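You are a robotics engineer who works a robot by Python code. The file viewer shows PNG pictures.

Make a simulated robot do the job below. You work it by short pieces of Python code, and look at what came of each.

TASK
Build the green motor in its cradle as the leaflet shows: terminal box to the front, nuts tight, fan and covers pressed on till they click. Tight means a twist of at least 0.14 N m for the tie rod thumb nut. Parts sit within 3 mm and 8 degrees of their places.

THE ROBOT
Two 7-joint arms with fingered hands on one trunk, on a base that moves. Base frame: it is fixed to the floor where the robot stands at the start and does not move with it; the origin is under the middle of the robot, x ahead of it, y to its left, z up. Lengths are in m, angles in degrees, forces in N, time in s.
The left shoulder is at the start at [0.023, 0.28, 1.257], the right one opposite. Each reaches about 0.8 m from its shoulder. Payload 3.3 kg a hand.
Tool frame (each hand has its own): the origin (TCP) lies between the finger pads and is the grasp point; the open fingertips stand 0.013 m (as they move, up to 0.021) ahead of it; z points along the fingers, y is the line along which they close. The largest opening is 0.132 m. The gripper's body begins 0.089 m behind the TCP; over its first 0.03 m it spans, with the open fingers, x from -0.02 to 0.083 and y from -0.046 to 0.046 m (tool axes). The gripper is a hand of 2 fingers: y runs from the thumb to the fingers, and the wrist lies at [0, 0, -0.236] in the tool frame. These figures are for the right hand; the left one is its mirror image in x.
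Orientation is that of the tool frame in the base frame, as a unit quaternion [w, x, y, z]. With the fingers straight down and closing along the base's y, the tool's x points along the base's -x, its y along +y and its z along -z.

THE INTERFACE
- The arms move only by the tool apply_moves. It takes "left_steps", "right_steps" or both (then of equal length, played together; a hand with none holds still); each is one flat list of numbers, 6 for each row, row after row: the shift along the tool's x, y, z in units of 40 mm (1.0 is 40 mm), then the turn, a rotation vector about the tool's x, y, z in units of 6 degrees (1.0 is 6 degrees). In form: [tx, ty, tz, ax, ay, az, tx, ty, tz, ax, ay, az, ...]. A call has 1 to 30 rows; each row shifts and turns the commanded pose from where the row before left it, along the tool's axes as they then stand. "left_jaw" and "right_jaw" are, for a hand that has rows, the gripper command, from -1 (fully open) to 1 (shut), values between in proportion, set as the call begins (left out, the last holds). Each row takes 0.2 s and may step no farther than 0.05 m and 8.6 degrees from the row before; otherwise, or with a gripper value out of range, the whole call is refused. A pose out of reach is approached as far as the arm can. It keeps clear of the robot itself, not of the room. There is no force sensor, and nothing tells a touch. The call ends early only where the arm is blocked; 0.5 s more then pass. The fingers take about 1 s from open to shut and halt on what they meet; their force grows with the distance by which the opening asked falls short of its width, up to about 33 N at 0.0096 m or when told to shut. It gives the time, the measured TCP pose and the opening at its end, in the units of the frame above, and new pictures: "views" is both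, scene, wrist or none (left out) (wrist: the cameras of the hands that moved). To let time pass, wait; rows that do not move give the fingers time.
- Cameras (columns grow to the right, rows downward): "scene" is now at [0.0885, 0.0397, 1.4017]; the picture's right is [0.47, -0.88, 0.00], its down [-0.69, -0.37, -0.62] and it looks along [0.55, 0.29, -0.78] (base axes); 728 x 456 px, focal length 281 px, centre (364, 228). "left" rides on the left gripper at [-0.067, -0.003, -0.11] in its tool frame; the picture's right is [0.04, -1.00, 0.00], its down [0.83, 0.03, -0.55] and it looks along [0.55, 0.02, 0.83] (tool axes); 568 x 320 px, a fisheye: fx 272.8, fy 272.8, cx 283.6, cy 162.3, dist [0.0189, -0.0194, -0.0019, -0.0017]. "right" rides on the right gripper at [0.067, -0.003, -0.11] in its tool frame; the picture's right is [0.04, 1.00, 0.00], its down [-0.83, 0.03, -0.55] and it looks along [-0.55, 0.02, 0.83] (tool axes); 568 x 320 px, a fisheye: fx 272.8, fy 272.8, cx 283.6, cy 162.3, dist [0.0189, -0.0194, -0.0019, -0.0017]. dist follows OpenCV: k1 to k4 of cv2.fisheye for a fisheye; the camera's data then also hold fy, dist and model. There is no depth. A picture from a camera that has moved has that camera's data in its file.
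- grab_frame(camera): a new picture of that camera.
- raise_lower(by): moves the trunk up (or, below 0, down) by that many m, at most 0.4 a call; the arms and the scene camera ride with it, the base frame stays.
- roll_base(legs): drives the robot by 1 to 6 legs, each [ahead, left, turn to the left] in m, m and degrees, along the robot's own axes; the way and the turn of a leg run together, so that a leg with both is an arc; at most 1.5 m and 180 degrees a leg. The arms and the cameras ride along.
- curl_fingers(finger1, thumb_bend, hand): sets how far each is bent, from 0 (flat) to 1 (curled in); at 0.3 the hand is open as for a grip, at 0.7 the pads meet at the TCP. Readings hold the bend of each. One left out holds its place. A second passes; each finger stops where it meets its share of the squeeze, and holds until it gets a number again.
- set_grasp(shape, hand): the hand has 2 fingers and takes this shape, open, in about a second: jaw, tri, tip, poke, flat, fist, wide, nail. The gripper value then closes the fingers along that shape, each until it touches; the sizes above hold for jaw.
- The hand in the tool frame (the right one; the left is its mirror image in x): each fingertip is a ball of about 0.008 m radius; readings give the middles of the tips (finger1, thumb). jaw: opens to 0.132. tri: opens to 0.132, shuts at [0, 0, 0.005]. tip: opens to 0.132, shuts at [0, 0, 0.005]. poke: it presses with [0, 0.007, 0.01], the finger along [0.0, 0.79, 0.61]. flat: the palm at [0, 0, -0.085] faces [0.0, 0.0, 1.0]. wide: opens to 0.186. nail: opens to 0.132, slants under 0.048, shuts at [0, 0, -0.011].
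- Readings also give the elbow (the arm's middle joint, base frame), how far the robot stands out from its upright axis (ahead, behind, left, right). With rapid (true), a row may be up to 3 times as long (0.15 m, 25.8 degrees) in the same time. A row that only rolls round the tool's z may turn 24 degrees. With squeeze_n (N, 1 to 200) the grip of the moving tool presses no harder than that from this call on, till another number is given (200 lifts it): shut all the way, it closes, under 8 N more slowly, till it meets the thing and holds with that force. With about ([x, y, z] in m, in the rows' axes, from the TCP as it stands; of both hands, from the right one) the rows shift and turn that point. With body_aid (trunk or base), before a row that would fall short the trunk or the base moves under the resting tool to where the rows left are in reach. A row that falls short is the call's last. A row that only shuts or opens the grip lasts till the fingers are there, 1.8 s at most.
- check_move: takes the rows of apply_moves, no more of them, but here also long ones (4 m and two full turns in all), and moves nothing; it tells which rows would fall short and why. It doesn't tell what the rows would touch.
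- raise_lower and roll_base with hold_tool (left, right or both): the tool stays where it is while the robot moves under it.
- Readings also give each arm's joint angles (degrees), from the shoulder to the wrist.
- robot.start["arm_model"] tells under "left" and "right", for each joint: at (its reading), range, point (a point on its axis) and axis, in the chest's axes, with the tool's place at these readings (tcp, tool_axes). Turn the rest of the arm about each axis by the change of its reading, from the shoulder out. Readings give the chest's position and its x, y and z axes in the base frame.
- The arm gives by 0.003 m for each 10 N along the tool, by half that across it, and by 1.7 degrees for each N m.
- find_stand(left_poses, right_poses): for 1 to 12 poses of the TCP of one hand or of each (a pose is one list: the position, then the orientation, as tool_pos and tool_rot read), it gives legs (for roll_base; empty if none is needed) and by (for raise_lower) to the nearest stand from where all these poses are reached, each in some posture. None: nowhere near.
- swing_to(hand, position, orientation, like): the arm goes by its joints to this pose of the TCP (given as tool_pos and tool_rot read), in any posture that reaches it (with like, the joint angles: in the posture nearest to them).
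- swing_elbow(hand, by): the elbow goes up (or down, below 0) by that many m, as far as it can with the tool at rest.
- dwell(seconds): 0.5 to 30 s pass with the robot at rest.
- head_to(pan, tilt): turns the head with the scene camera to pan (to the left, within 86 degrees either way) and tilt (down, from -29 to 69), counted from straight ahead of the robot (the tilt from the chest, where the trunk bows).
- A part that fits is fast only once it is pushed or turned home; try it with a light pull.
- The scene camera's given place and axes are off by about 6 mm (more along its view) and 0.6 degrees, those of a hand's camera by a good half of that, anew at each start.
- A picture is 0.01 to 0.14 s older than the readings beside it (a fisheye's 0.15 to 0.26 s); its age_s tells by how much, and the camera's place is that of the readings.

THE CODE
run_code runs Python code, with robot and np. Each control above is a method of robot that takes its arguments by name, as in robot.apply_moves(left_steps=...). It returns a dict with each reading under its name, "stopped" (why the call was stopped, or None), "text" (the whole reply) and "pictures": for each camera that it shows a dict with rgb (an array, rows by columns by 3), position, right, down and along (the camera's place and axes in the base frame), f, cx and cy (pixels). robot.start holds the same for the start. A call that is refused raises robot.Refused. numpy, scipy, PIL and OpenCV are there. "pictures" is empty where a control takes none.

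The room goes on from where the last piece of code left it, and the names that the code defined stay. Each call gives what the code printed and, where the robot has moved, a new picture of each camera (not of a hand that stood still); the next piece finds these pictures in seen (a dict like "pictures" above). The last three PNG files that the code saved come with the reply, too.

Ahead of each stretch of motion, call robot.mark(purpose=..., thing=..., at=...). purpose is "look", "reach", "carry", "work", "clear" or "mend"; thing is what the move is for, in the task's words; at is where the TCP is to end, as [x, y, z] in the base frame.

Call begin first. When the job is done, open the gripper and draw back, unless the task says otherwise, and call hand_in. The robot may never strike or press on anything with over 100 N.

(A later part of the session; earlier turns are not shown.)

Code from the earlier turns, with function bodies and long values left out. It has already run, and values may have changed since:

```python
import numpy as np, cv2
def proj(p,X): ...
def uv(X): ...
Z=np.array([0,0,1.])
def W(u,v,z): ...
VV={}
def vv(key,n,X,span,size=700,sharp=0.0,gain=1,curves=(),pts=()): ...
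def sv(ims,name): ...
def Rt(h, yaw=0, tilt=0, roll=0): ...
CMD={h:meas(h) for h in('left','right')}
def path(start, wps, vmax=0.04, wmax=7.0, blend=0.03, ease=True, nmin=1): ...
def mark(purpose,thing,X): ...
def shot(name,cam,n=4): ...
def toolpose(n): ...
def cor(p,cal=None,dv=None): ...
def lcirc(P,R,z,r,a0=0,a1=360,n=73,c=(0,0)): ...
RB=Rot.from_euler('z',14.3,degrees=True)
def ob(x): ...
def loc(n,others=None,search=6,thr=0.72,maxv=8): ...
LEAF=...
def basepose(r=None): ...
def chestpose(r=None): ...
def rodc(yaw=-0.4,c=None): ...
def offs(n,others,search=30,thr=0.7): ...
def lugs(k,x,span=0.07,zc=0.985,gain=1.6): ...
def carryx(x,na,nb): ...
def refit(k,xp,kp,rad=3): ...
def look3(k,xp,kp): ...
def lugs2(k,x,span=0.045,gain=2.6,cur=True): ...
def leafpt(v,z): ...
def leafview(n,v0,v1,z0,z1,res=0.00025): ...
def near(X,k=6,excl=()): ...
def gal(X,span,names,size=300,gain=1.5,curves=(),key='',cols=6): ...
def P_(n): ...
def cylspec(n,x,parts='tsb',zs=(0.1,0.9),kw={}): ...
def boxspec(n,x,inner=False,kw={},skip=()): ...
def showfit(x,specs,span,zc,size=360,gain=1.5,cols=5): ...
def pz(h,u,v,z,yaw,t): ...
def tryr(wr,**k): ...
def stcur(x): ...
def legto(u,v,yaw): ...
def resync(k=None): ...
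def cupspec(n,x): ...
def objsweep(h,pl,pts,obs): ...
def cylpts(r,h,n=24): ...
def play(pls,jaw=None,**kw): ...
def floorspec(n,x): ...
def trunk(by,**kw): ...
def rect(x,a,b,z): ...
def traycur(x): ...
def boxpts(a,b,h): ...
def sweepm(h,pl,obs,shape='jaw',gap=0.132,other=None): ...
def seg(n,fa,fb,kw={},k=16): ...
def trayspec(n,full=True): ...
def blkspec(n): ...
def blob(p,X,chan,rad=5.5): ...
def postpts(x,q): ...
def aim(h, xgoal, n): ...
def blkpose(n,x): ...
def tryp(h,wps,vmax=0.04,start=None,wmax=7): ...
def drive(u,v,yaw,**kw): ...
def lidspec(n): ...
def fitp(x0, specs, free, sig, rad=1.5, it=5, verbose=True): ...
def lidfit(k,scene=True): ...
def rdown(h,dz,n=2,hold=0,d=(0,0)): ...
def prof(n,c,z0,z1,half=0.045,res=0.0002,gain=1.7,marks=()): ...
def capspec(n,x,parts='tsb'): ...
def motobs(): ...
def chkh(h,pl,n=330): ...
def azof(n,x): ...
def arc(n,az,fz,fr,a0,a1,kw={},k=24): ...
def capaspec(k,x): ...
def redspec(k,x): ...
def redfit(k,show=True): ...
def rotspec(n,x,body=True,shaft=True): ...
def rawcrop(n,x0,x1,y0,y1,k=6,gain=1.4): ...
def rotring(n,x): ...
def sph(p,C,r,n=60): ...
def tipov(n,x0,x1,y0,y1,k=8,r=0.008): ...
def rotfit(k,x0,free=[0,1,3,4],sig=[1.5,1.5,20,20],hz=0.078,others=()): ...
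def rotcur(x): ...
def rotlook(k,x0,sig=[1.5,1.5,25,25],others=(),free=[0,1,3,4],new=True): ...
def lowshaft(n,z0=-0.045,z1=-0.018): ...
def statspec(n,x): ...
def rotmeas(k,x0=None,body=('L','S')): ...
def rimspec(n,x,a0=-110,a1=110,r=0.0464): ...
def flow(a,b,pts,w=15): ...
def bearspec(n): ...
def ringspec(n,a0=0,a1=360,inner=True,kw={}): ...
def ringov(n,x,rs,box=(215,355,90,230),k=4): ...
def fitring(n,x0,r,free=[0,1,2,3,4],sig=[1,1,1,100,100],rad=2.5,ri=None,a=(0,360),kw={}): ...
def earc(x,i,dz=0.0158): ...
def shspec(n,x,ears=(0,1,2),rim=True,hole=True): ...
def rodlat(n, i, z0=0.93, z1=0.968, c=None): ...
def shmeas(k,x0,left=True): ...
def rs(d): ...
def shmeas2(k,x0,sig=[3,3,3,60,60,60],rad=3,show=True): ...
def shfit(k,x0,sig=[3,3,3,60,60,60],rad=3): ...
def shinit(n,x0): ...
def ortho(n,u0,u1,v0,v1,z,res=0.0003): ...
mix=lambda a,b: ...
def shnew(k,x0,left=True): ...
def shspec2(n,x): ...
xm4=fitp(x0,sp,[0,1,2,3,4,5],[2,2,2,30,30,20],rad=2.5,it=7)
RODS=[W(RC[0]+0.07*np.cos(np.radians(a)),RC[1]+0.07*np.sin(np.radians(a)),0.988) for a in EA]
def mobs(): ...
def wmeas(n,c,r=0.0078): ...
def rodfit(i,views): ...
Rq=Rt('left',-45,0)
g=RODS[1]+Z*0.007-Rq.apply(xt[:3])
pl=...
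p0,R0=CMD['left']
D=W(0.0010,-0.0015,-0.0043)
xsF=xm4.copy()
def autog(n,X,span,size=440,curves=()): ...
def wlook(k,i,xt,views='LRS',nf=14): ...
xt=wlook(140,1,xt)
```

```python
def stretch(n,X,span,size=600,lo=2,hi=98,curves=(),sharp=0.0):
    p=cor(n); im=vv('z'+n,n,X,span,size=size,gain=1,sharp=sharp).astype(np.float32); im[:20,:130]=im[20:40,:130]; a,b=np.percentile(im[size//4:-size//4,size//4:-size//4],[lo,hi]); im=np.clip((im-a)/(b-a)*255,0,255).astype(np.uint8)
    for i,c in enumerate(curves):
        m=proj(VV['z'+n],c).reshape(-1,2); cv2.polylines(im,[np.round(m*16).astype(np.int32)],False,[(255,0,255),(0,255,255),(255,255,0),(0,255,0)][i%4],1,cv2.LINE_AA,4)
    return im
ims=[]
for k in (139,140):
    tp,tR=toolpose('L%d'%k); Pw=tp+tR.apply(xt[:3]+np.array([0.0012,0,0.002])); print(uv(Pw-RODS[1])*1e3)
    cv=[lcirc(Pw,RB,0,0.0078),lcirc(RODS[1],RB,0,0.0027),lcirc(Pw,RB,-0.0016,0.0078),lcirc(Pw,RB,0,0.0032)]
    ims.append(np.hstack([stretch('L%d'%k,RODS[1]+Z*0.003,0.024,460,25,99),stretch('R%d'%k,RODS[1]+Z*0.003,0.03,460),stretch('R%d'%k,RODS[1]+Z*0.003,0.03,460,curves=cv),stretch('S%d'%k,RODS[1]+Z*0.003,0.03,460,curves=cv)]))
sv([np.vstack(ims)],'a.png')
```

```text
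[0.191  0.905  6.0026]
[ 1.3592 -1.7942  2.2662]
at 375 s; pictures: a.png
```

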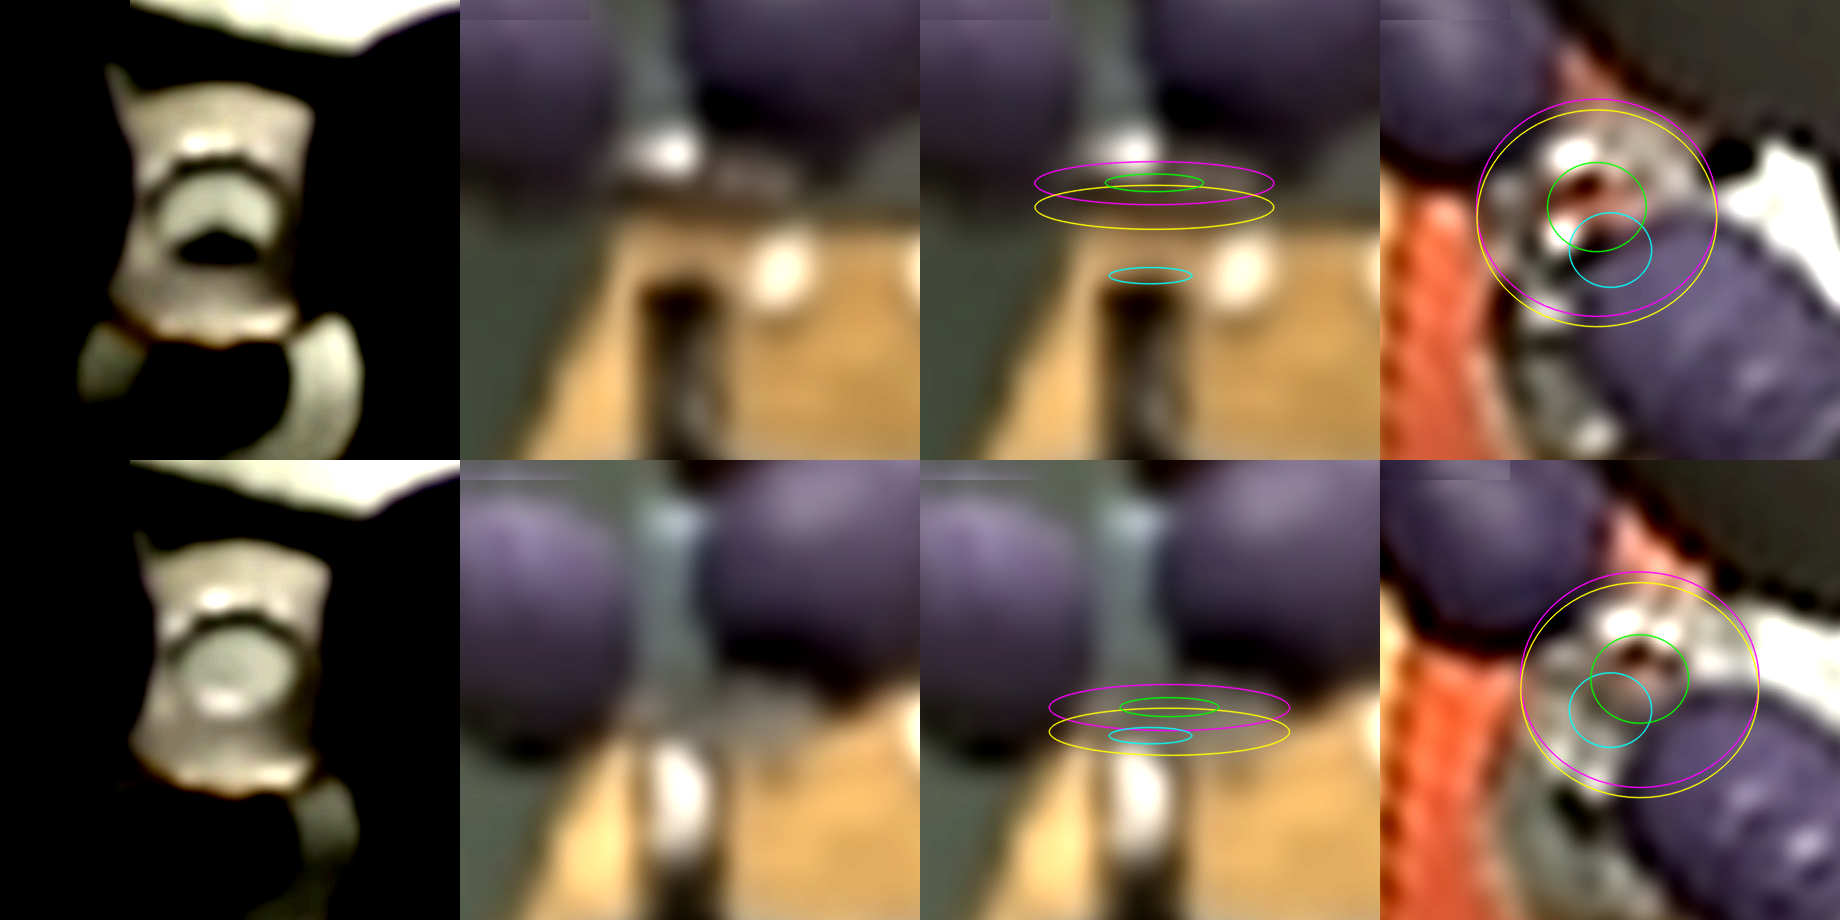

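```python
xt=np.array(xt); xt[:3]+=[0.0012,0,0.002]; xt[3:]=0
def wlook(k,i,xt,views='LRS',nf=14):
    n='L%d'%k; shot(n,'left',nf); loc(n); names=[n]
    if 'R' in views: shot('R%d'%k,'right',nf); loc('R%d'%k); names.append('R%d'%k)
    if 'S' in views: shot('S%d'%k,'scene',10); loc('S%d'%k); names.append('S%d'%k)
    xt=fitring(n,xt,0.0078,free=[0,1],sig=[0.5,0.5],ri=0.0031,rad=1.5); tp,tR=toolpose(n); Pw=tp+tR.apply(xt[:3]); print('washer-rod',np.round(uv(Pw-RODS[i])*1e3,2))
    a=azof(n,xsF); sp=[(n,lambda x:lcirc(*earc(x,i),0,0.0088,a-100,a+100,16),{}),(n,lambda x:lcirc(*ob(x),0.0158,x[6],0,360,60),{})]
    xs_=fitp(xsF,sp,[0,1,2],[1,1,1],rad=2,verbose=False); print('shield seen off by',np.round((xs_-xsF)[:3]*1e3,2),'-> washer-rod',np.round(uv(Pw-RODS[i])*1e3-(xs_-xsF)[:3]*1e3,2))
    cv=[lcirc(Pw,RB,0,0.0078),lcirc(RODS[i],RB,0,0.0027),lcirc(*earc(xsF,i),0,0.0088),lcirc(Pw,RB,0,0.0032),lcirc(Pw,RB,-0.0016,0.0078)]
    Xc=RODS[i]-Z*0.002
    sv([np.vstack([np.hstack([stretch(m,Xc,0.036,480,curves=cv) for m in names]),np.hstack([stretch(m,Xc,0.036,480) for m in names])])],'a.png'); return xt
RODS[1]=W(0.5335,0.0502,0.988)
p0,R0=CMD['left']; D=W(-0.0011,0.0020,0.0002)
play({'left':[(p0+D,R0)]*3})
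xt=wlook(141,1,xt)
```

```text
left t 375.6 stop None uvz [0.5306 0.0513 0.9853] ytr [-45.15   0.     0.  ] err mm [-1.9  0.7  0.6] deg [-0.    0.    0.15] gap 0.0091 tips [[0.0001, 0.0123, -0.0105], [0.0004, -0.0126, -0.0125]] q [112.1, -0.2, -103.8, 115.1, -68.6, 13.4, 70.0]
L141 matches [('S122', 178), ('S77', 172), ('S117', 170), ('S61', 165), ('S55', 163), ('S52', 161), ('S56', 160), ('S58', 159)]
S52 L141 80 0.51 | S55 L141 80 0.50 | S56 L141 80 0.48 | S58 L141 80 0.53 | S61 L141 80 0.49 | S77 L141 80 0.50 | S117 L141 80 0.56 | S122 L141 80 0.52 | 
L141 [ 0.6  0.1 -0.8] [-0.07  0.03  0.06] | 
tool [0.5316 0.0512 0.986 ] [-45.18   0.09   0.06]
R141 matches [('R140', 133), ('R139', 131), ('R135', 120), ('S2', 71), ('S1', 70), ('R1', 60), ('R34', 56), ('R82', 54)]
S1 R141 70 0.41 | R1 R141 60 0.52 | S2 R141 71 0.43 | R34 R141 56 0.41 | R82 R141 54 0.63 | R135 R141 80 0.31 | R139 R141 80 0.11 | R140 R141 80 0.08 | 
R141 [-0.4 -0.7 -0.6] [-0.    0.13 -0.01] | 
tool [ 0.5654 -0.1756  1.0004] [84.89 33.03 -0.36]
S141 matches [('S140', 1041), ('S139', 1036), ('S135', 934), ('S122', 875), ('S117', 838), ('S77', 793), ('S61', 775), ('S55', 736)]
S55 S141 80 0.26 | S61 S141 80 0.33 | S77 S141 80 0.29 | S117 S141 80 0.19 | S122 S141 80 0.25 | S135 S141 80 0.19 | S139 S141 80 0.09 | S140 S141 80 0.08 | 
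S141 [0.1 0.3 0.2] [ 0.   -0.02  0.01] | 
ring in tool mm [ 2.34 -0.06 -4.14] tilt [0. 0.]
washer-rod [-0.23 -0.62  2.13]
shield seen off by [0.4  0.08 0.38] -> washer-rod [-0.63 -0.7   1.75]
at 376 s; pictures: scene, a.png
```

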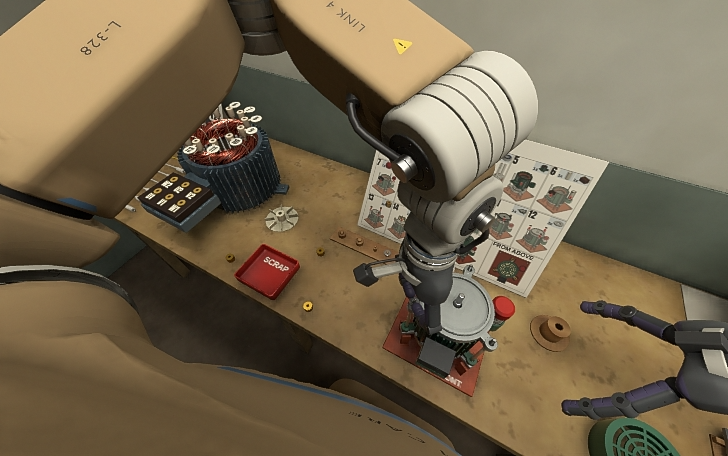

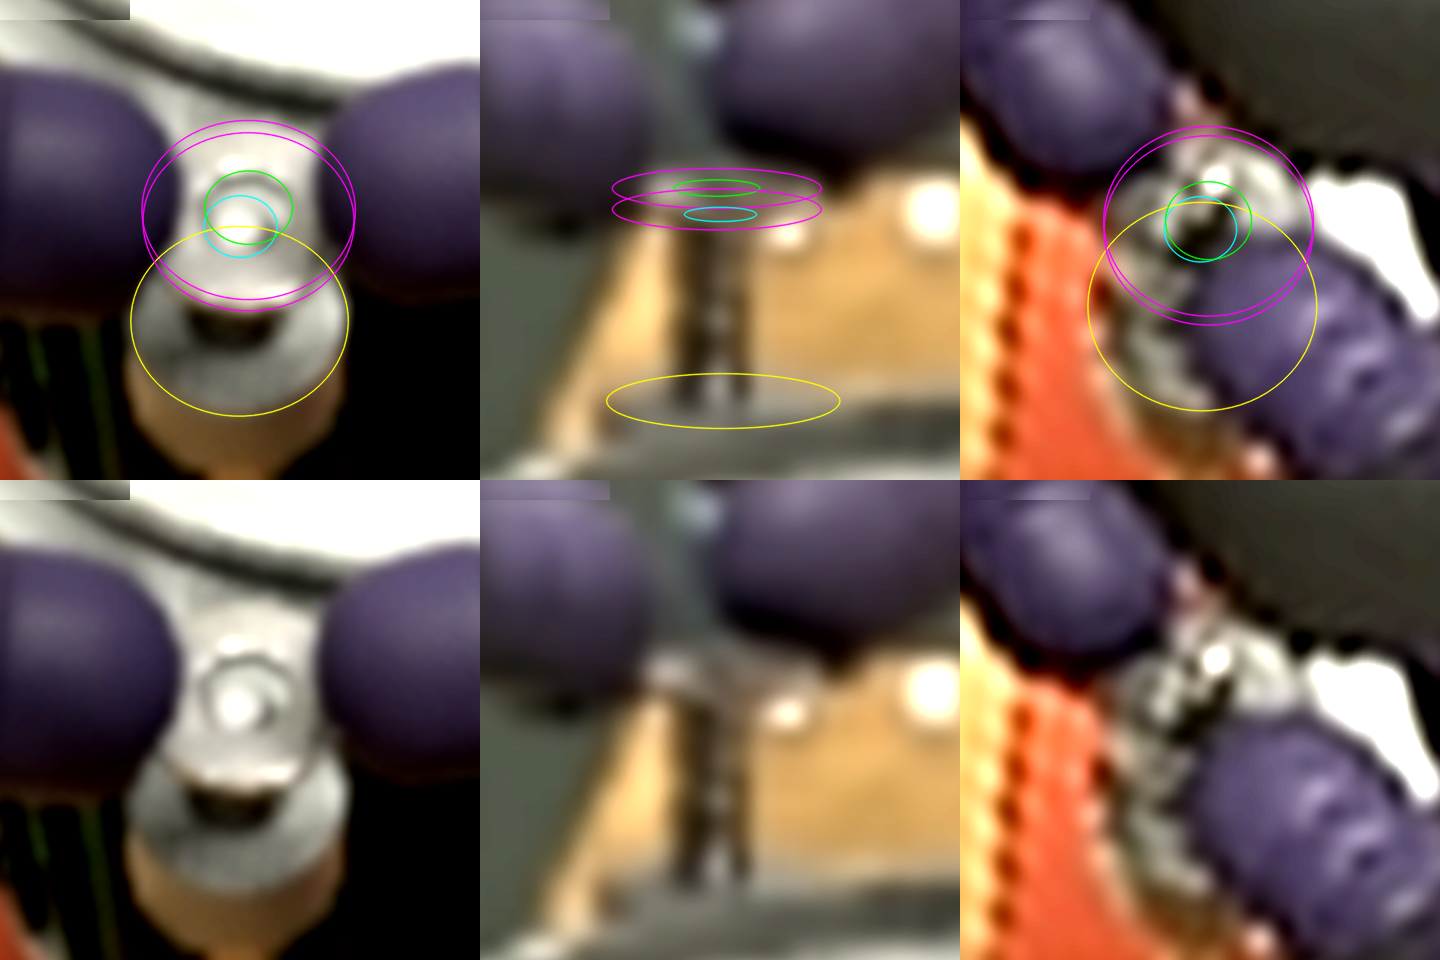

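```python
p0,R0=CMD['left']; D=W(0.0005,0.0007,0)
play({'left':[(p0+D,R0)]*2+[(p0+D-Z*dz,R0) for dz in (0.0012,0.0024,0.0036,0.0036,0.0036)]})
xt=wlook(142,1,xt,'LR')
```

```text
left t 377.3 stop None uvz [0.5322 0.0516 0.982 ] ytr [-45.15  -0.14   0.08] err mm [-0.8  0.3  0.9] deg [ 0.08 -0.14  0.15] gap 0.0052 tips [[-0.0009, 0.0081, -0.0117], [0.0006, -0.0099, -0.0129]] q [111.7, -0.1, -104.2, 114.7, -68.4, 13.0, 69.5]
L142 matches [('L140', 139), ('L141', 138), ('S57', 130), ('L139', 128), ('S77', 122), ('S122', 122), ('S61', 116), ('S56', 116)]
S56 L142 80 0.38 | S57 L142 80 0.42 | S61 L142 80 0.45 | S77 L142 80 0.37 | S122 L142 80 0.38 | L139 L142 80 0.25 | L140 L142 80 0.38 | L141 L142 80 0.25 | 
L142 [ 0.7  0.6 -0.6] [-0.16 -0.03  0.03] | 
tool [0.5327 0.0514 0.9828] [-45.2    0.04   0.06]
R142 matches [('R141', 133), ('R140', 133), ('R139', 132), ('R135', 121), ('S2', 72), ('S1', 71), ('R1', 60), ('R34', 57)]
S1 R142 71 0.38 | R1 R142 60 0.54 | S2 R142 72 0.42 | R34 R142 57 0.43 | R135 R142 80 0.27 | R139 R142 80 0.13 | R140 R142 80 0.11 | R141 R142 80 0.07 | 
R142 [-0.4 -0.7 -0.6] [ 0.01  0.14 -0.02] | 
tool [ 0.5653 -0.1757  1.0004] [84.9  33.03 -0.35]
ring in tool mm [ 2.76  0.7  -4.14] tilt [0. 0.]
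washer-rod [ 0.69 -1.24 -1.1 ]
shield seen off by [0.4  0.1  0.17] -> washer-rod [ 0.28 -1.33 -1.27]
at 377 s; pictures: scene, left, a.png
```

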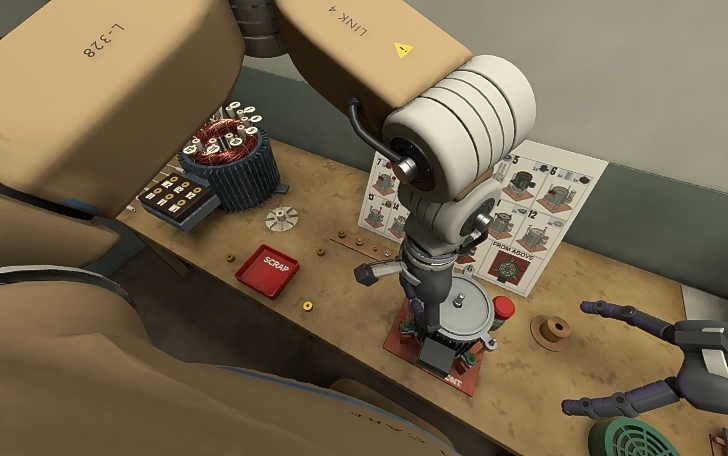

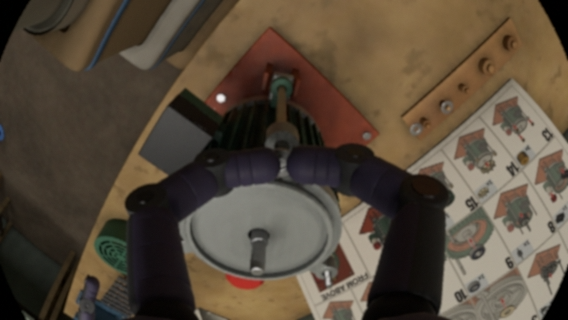

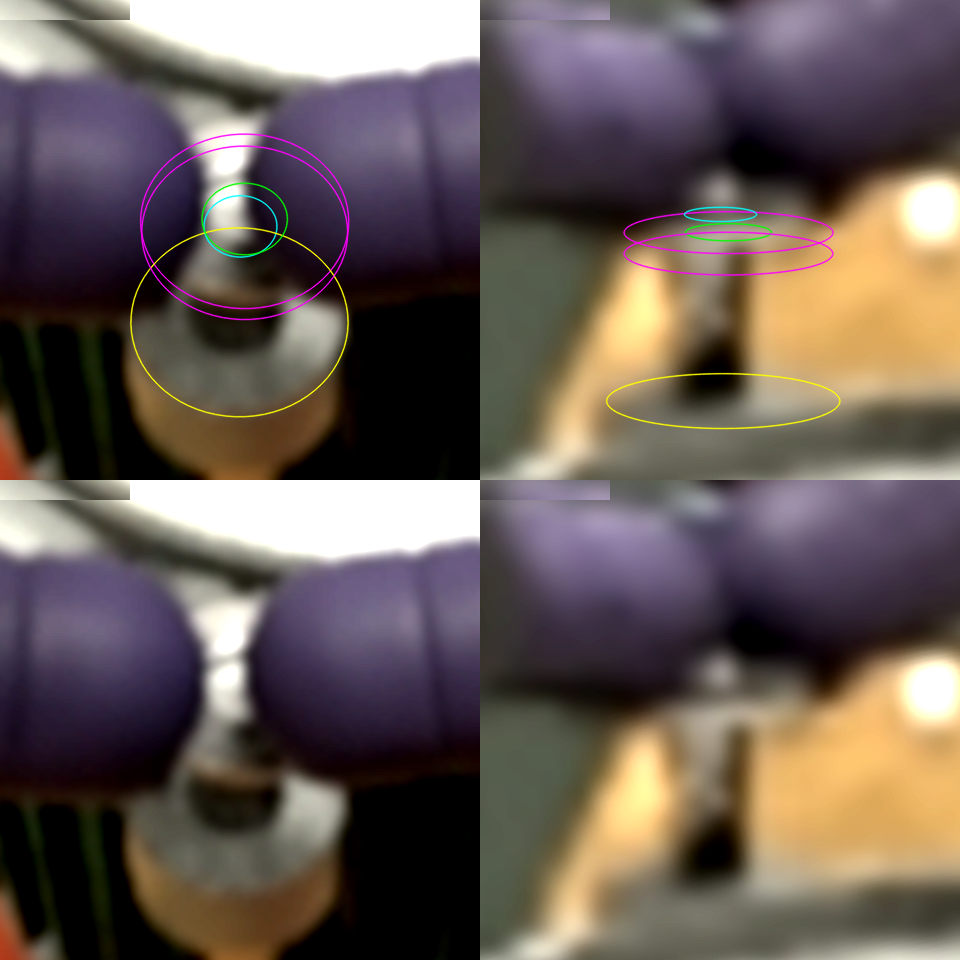

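```python
shot('L143','left',30); loc('L143'); shot('R143','right',24); loc('R143'); shot('S143','scene',20); loc('S143')
Xc=RODS[1]+Z*0.001
cv=[lcirc(RODS[1],RB,0.0016,0.0078),lcirc(RODS[1],RB,0,0.0027),lcirc(RODS[1],RB,0,0.0078),lcirc(RODS[1],RB,0.0016,0.0032)]
names=['L143','R143','S143']
sv([np.vstack([np.hstack([stretch(m,Xc,0.026,520,1,99.8,curves=cv) for m in names]),np.hstack([stretch(m,Xc,0.026,520,1,99.8) for m in names]),np.hstack([stretch(m,Xc,0.026,520,1,99.8) for m in ['L141','R141','S141']])])],'a.png')
```

```text
L143 matches [('L142', 155), ('L140', 139), ('L141', 137), ('S57', 134), ('L139', 128), ('S77', 120), ('S122', 120), ('S56', 118)]
S56 L143 80 0.42 | S57 L143 80 0.57 | S77 L143 80 0.38 | S122 L143 80 0.40 | L139 L143 80 0.27 | L140 L143 80 0.36 | L141 L143 80 0.26 | L142 L143 80 0.07 | 
L143 [ 0.6  0.5 -0.6] [-0.16 -0.02  0.03] | 
tool [0.5327 0.0514 0.9827] [-45.2    0.05   0.07]
R143 matches [('R142', 134), ('R140', 134), ('R141', 133), ('R139', 132), ('R135', 121), ('S2', 73), ('S1', 71), ('R1', 60)]
S1 R143 71 0.38 | R1 R143 60 0.56 | S2 R143 73 0.45 | R135 R143 80 0.26 | R139 R143 80 0.13 | R140 R143 80 0.11 | R141 R143 80 0.09 | R142 R143 80 0.04 | 
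R143 [-0.4 -0.7 -0.6] [ 0.    0.14 -0.02] | 
tool [ 0.5653 -0.1758  1.0005] [84.9  33.03 -0.34]
S143 matches [('S140', 1038), ('S141', 1036), ('S139', 1034), ('S135', 937), ('S122', 876), ('S117', 834), ('S77', 792), ('S61', 782)]
S61 S143 80 0.37 | S77 S143 80 0.31 | S117 S143 80 0.17 | S122 S143 80 0.23 | S135 S143 80 0.20 | S139 S143 80 0.10 | S140 S143 80 0.10 | S141 S143 80 0.09 | 
S143 [0.2 0.3 0.1] [ 0.   -0.02  0.01] |
at 377 s; pictures: a.png
```

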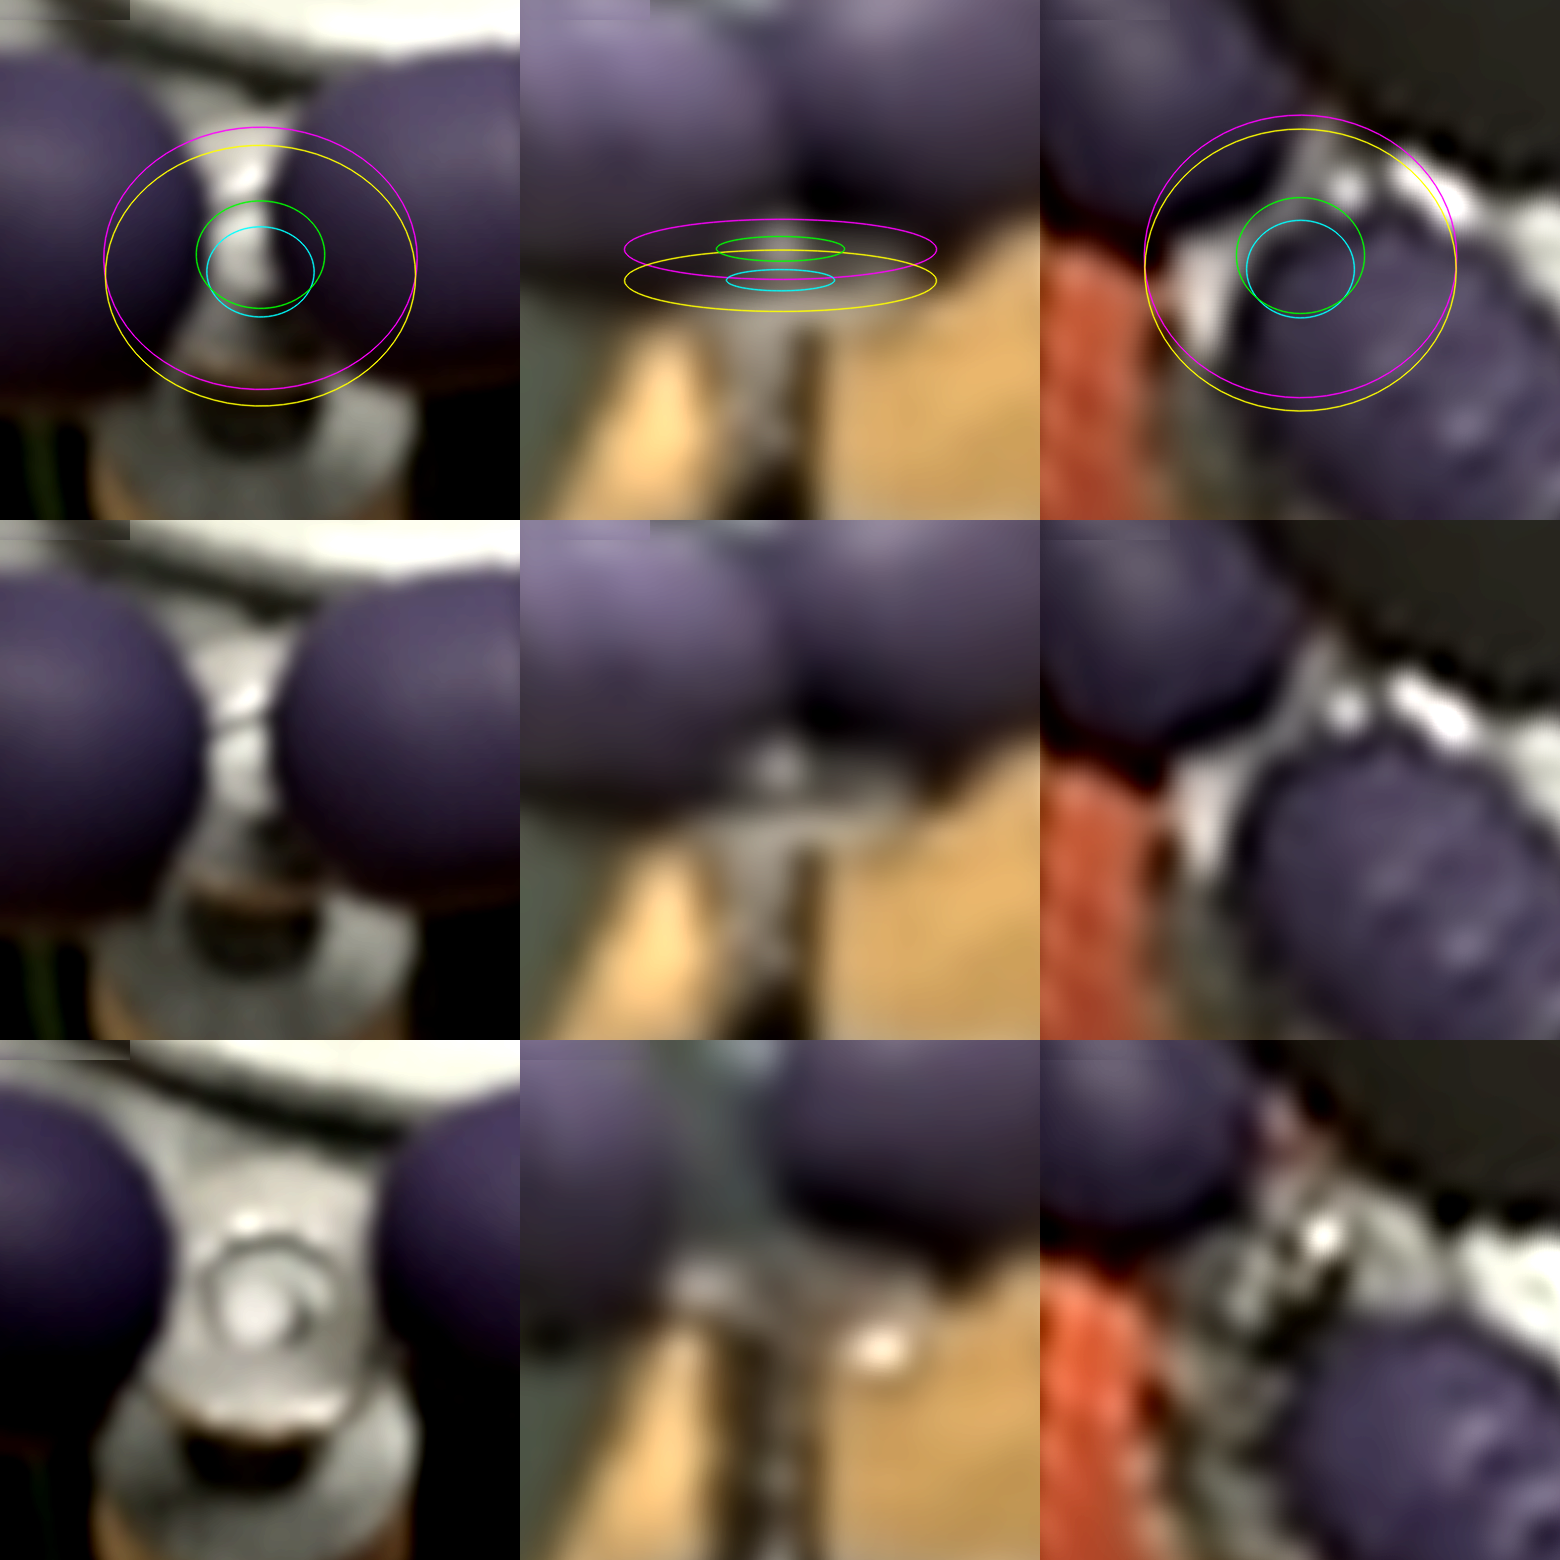

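```python
p0,R0=CMD['left']; D=R0.apply([-0.0017,0,0.0008])
play({'left':[(p0+D*0.6,R0),(p0+D,R0),(p0+D,R0)]})
def rodlook(k,i,prev=None,views='LRS',dz=0.001,span=0.026,nf=16):
    names=[]
    for o,cam in (('L','left'),('R','right'),('S','scene')):
        if o in views: shot(o+str(k),cam,nf); loc(o+str(k)); names.append(o+str(k))
    Xc=RODS[i]+Z*dz; cv=[lcirc(RODS[i],RB,0.0016,0.0078),lcirc(RODS[i],RB,0,0.0027),lcirc(RODS[i],RB,0,0.0078)]
    rows_=[np.hstack([stretch(m,Xc,span,460,1,99.8,curves=cv) for m in names]),np.hstack([stretch(m,Xc,span,460,1,99.8) for m in names])]
    sv([np.vstack(rows_)],'a.png')
rodlook(144,1)
```

```text
left t 378.4 stop None uvz [0.5311 0.0531 0.9817] ytr [-45.15   0.14  -0.08] err mm [-0.8  0.6  1.4] deg [-0.08  0.14  0.15] gap 0.0043 tips [[-0.0009, 0.0081, -0.0117], [0.0, -0.0088, -0.0124]] q [111.6, 0.1, -104.1, 115.3, -68.4, 12.7, 69.9]
L144 matches [('L142', 143), ('S57', 139), ('L143', 139), ('L139', 135), ('L141', 134), ('L140', 133), ('S77', 123), ('S61', 119)]
S57 L144 80 0.49 | S61 L144 80 0.56 | S77 L144 80 0.38 | L139 L144 80 0.29 | L140 L144 80 0.42 | L141 L144 80 0.30 | L142 L144 80 0.16 | L143 L144 80 0.17 | 
L144 [ 0.3  0.7 -0.8] [-0.11  0.06  0.06] | 
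tool [0.5318 0.0523 0.9824] [-45.17   0.18   0.08]
R144 matches [('R143', 135), ('R142', 135), ('R140', 135), ('R141', 132), ('R139', 132), ('R135', 121), ('S2', 73), ('S1', 71)]
S1 R144 71 0.38 | S2 R144 73 0.42 | R135 R144 80 0.29 | R139 R144 80 0.12 | R140 R144 80 0.10 | R141 R144 80 0.08 | R142 R144 80 0.08 | R143 R144 80 0.07 | 
R144 [-0.3 -0.7 -0.6] [-0.01  0.11 -0.02] | 
tool [ 0.5653 -0.1758  1.0004] [84.89 33.05 -0.33]
S144 matches [('S140', 1038), ('S141', 1036), ('S139', 1034), ('S143', 1027), ('S135', 935), ('S122', 873), ('S117', 841), ('S77', 784)]
S77 S144 80 0.34 | S117 S144 80 0.20 | S122 S144 80 0.23 | S135 S144 80 0.22 | S139 S144 80 0.11 | S140 S144 80 0.09 | S141 S144 80 0.09 | S143 S144 80 0.07 | 
S144 [0.1 0.2 0.2] [-0.01 -0.02  0.  ] |
at 378 s; pictures: scene, a.png
```

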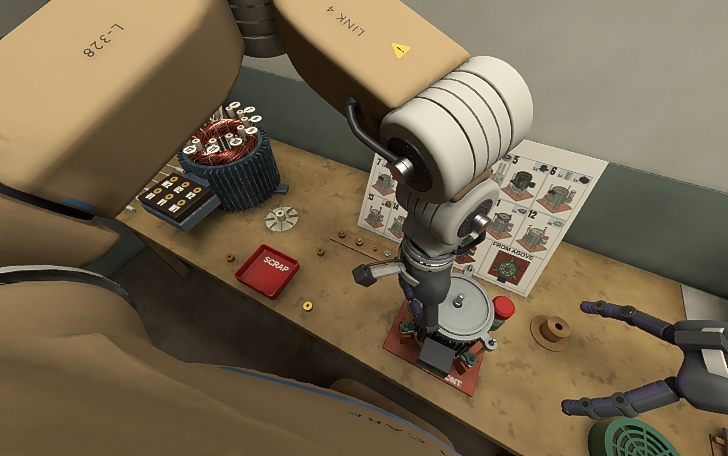

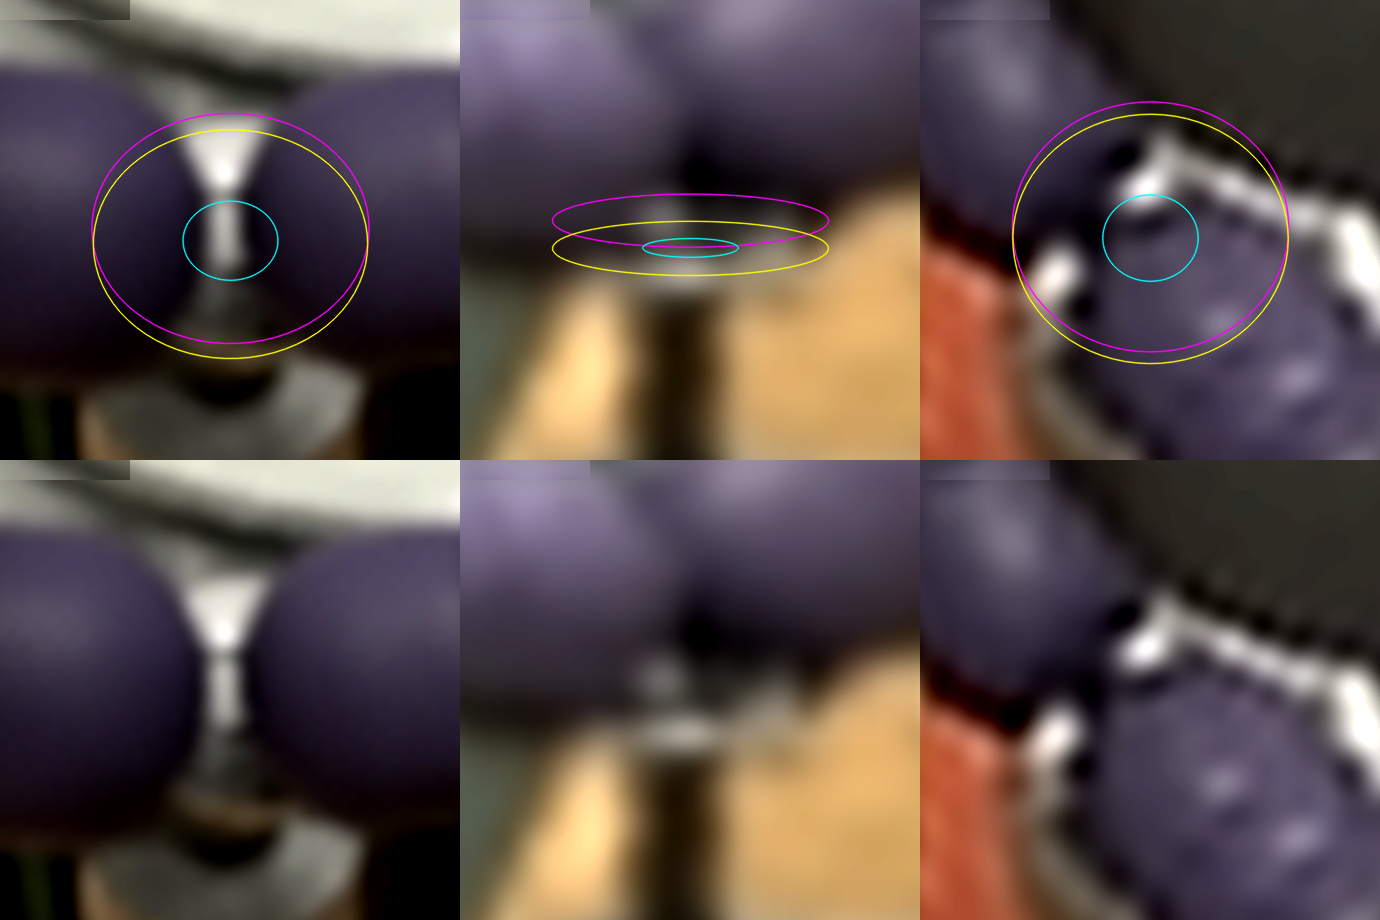

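```python
def edgepts(n,X,span,y0,y1,xs,sign,ch=[0.33,0.33,0.33],size=460):
    vv('e',n,X,span,size=size,gain=1); im=VV['e']['rgb'].astype(np.float32)@np.array(ch,np.float32); g=np.gradient(cv2.GaussianBlur(im,(0,0),4),axis=0)*sign
    return np.array([(x,y0+np.argmax(g[y0:y1,x])) for x in xs])
Xc=RODS[1]+Z*0.001
ims=[]
for n in ['L141','L143','L144']:
    vv('e',n,Xc,0.026,size=620,gain=1); im=VV['e']['rgb'].astype(np.float32); lg=np.log(im+6); a,b=np.percentile(lg[150:-100,200:-200],[0.5,99.8]); ims.append(np.clip((lg-a)/(b-a)*255,0,255).astype(np.uint8))
sv(ims,'a.png')
ims=[]
for n in ['R141','R143','R144']:
    vv('e',n,Xc,0.026,size=620,gain=1); im=VV['e']['rgb'].astype(np.float32); lg=np.log(im+6); a,b=np.percentile(lg[150:-100,200:-200],[0.5,99.8]); ims.append(np.clip((lg-a)/(b-a)*255,0,255).astype(np.uint8))
sv(ims,'b.png')
sv([stretch(n,RODS[i]-Z*0.006,0.03,450,1,99.8) for n,i in [('R135',2),('R134',1),('R130',1),('L123',2)]],'c.png')
```

```text
at 378 s; pictures: a.png, b.png, c.png
```

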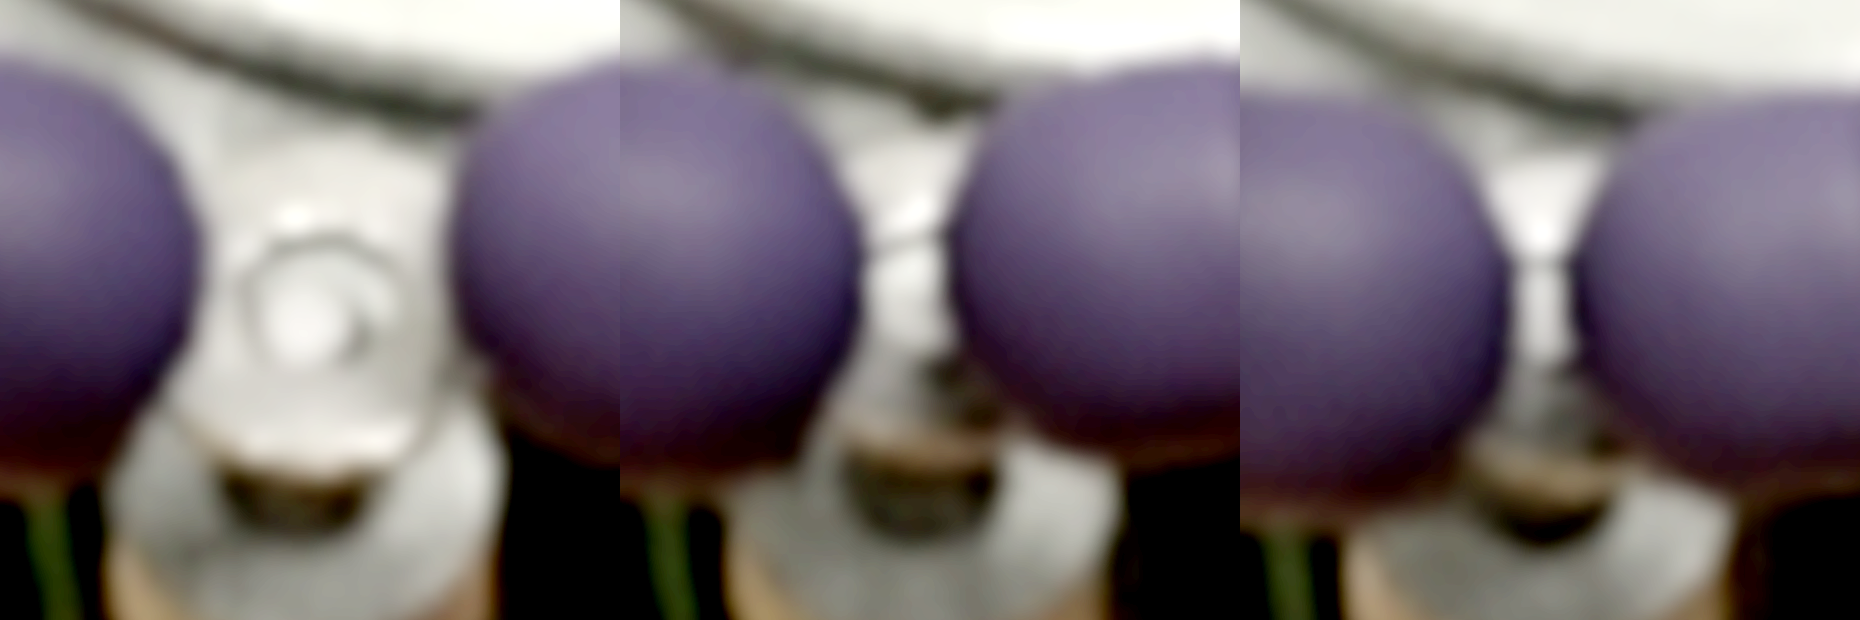

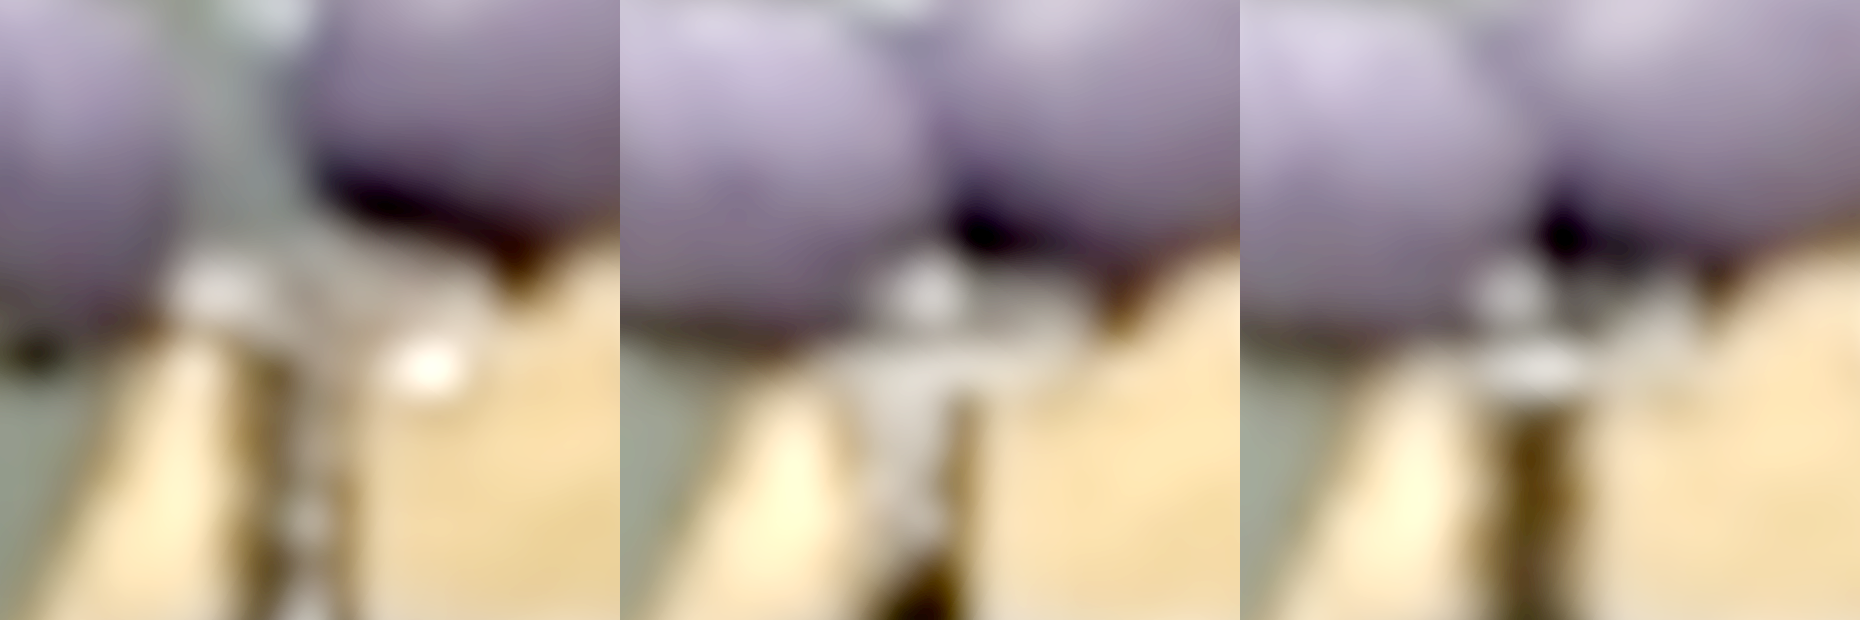

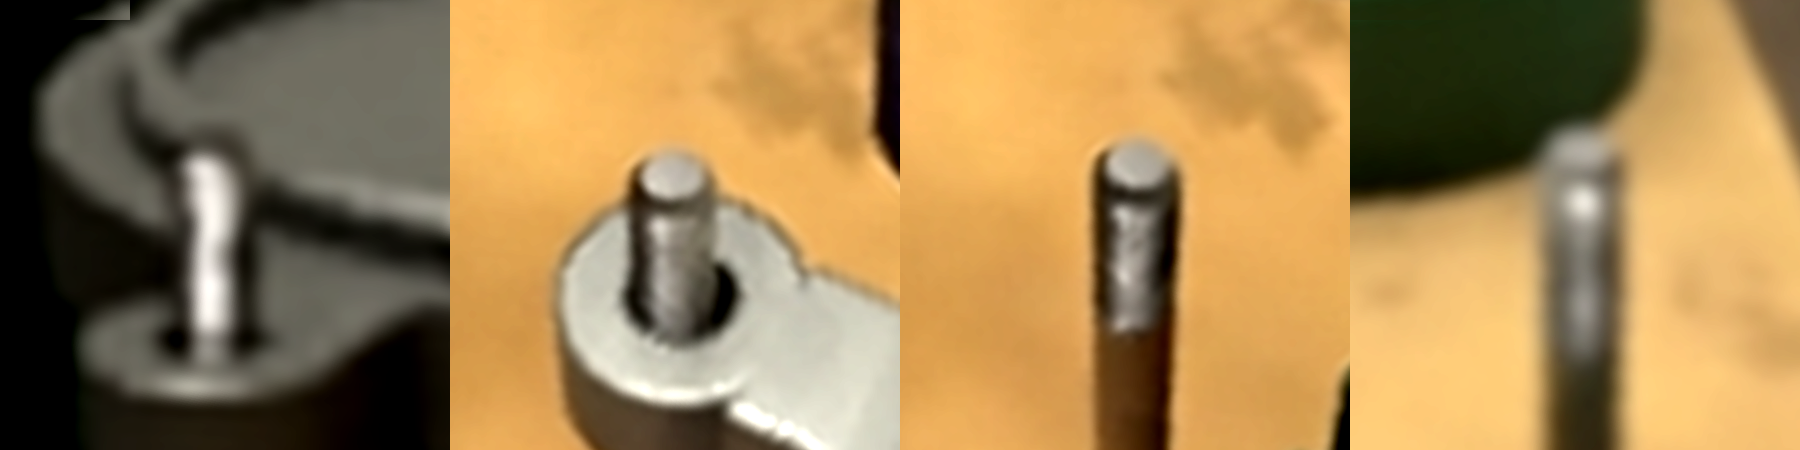

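```python
p0,R0=CMD['left']; D=R0.apply([0.0,0.0015,0.0003])
play({'left':[(p0+D*s,R0) for s in (0.35,0.7,1,1)]})
rodlook(145,1,views='LR')
def logv(n,X,span,size=620):
    vv('e',n,X,span,size=size,gain=1); im=VV['e']['rgb'].astype(np.float32); lg=np.log(im+6); k=size//4; a,b=np.percentile(lg[k:-k,k:-k],[0.5,99.8]); return np.clip((lg-a)/(b-a)*255,0,255).astype(np.uint8)
sv([logv(n,Xc,0.026,460) for n in ['L144','L145','R144','R145']],'b.png')
```

```text
left t 379.3 stop None uvz [0.5309 0.0529 0.9817] ytr [-45.15   0.11   0.03] err mm [0.1 1.5 1.7] deg [0.03 0.11 0.15] gap 0.0044 tips [[-0.0009, 0.0081, -0.0117], [0.0, -0.0088, -0.0124]] q [111.6, -0.1, -104.1, 115.1, -68.5, 12.8, 69.9]
L145 matches [('L142', 154), ('L143', 147), ('L144', 144), ('L141', 143), ('L140', 139), ('L139', 134), ('S57', 132), ('S77', 119)]
S57 L145 80 0.50 | S77 L145 80 0.45 | L139 L145 80 0.34 | L140 L145 80 0.44 | L141 L145 80 0.33 | L142 L145 80 0.28 | L143 L145 80 0.27 | L144 L145 80 0.13 | 
L145 [ 0.5  0.2 -0.5] [-0.2   0.04  0.03] | 
tool [0.5317 0.0524 0.9821] [-45.15   0.22   0.12]
R145 matches [('R142', 134), ('R144', 133), ('R143', 133), ('R140', 133), ('R141', 132), ('R139', 130), ('R135', 121), ('S2', 71)]
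S2 R145 71 0.46 | R135 R145 80 0.27 | R139 R145 80 0.11 | R140 R145 80 0.10 | R141 R145 80 0.07 | R142 R145 80 0.08 | R143 R145 80 0.07 | R144 R145 80 0.08 | 
R145 [-0.3 -0.8 -0.7] [-0.01  0.12 -0.04] | 
tool [ 0.5652 -0.1757  1.0004] [84.92 33.04 -0.32]
at 379 s; pictures: scene, a.png, b.png
```

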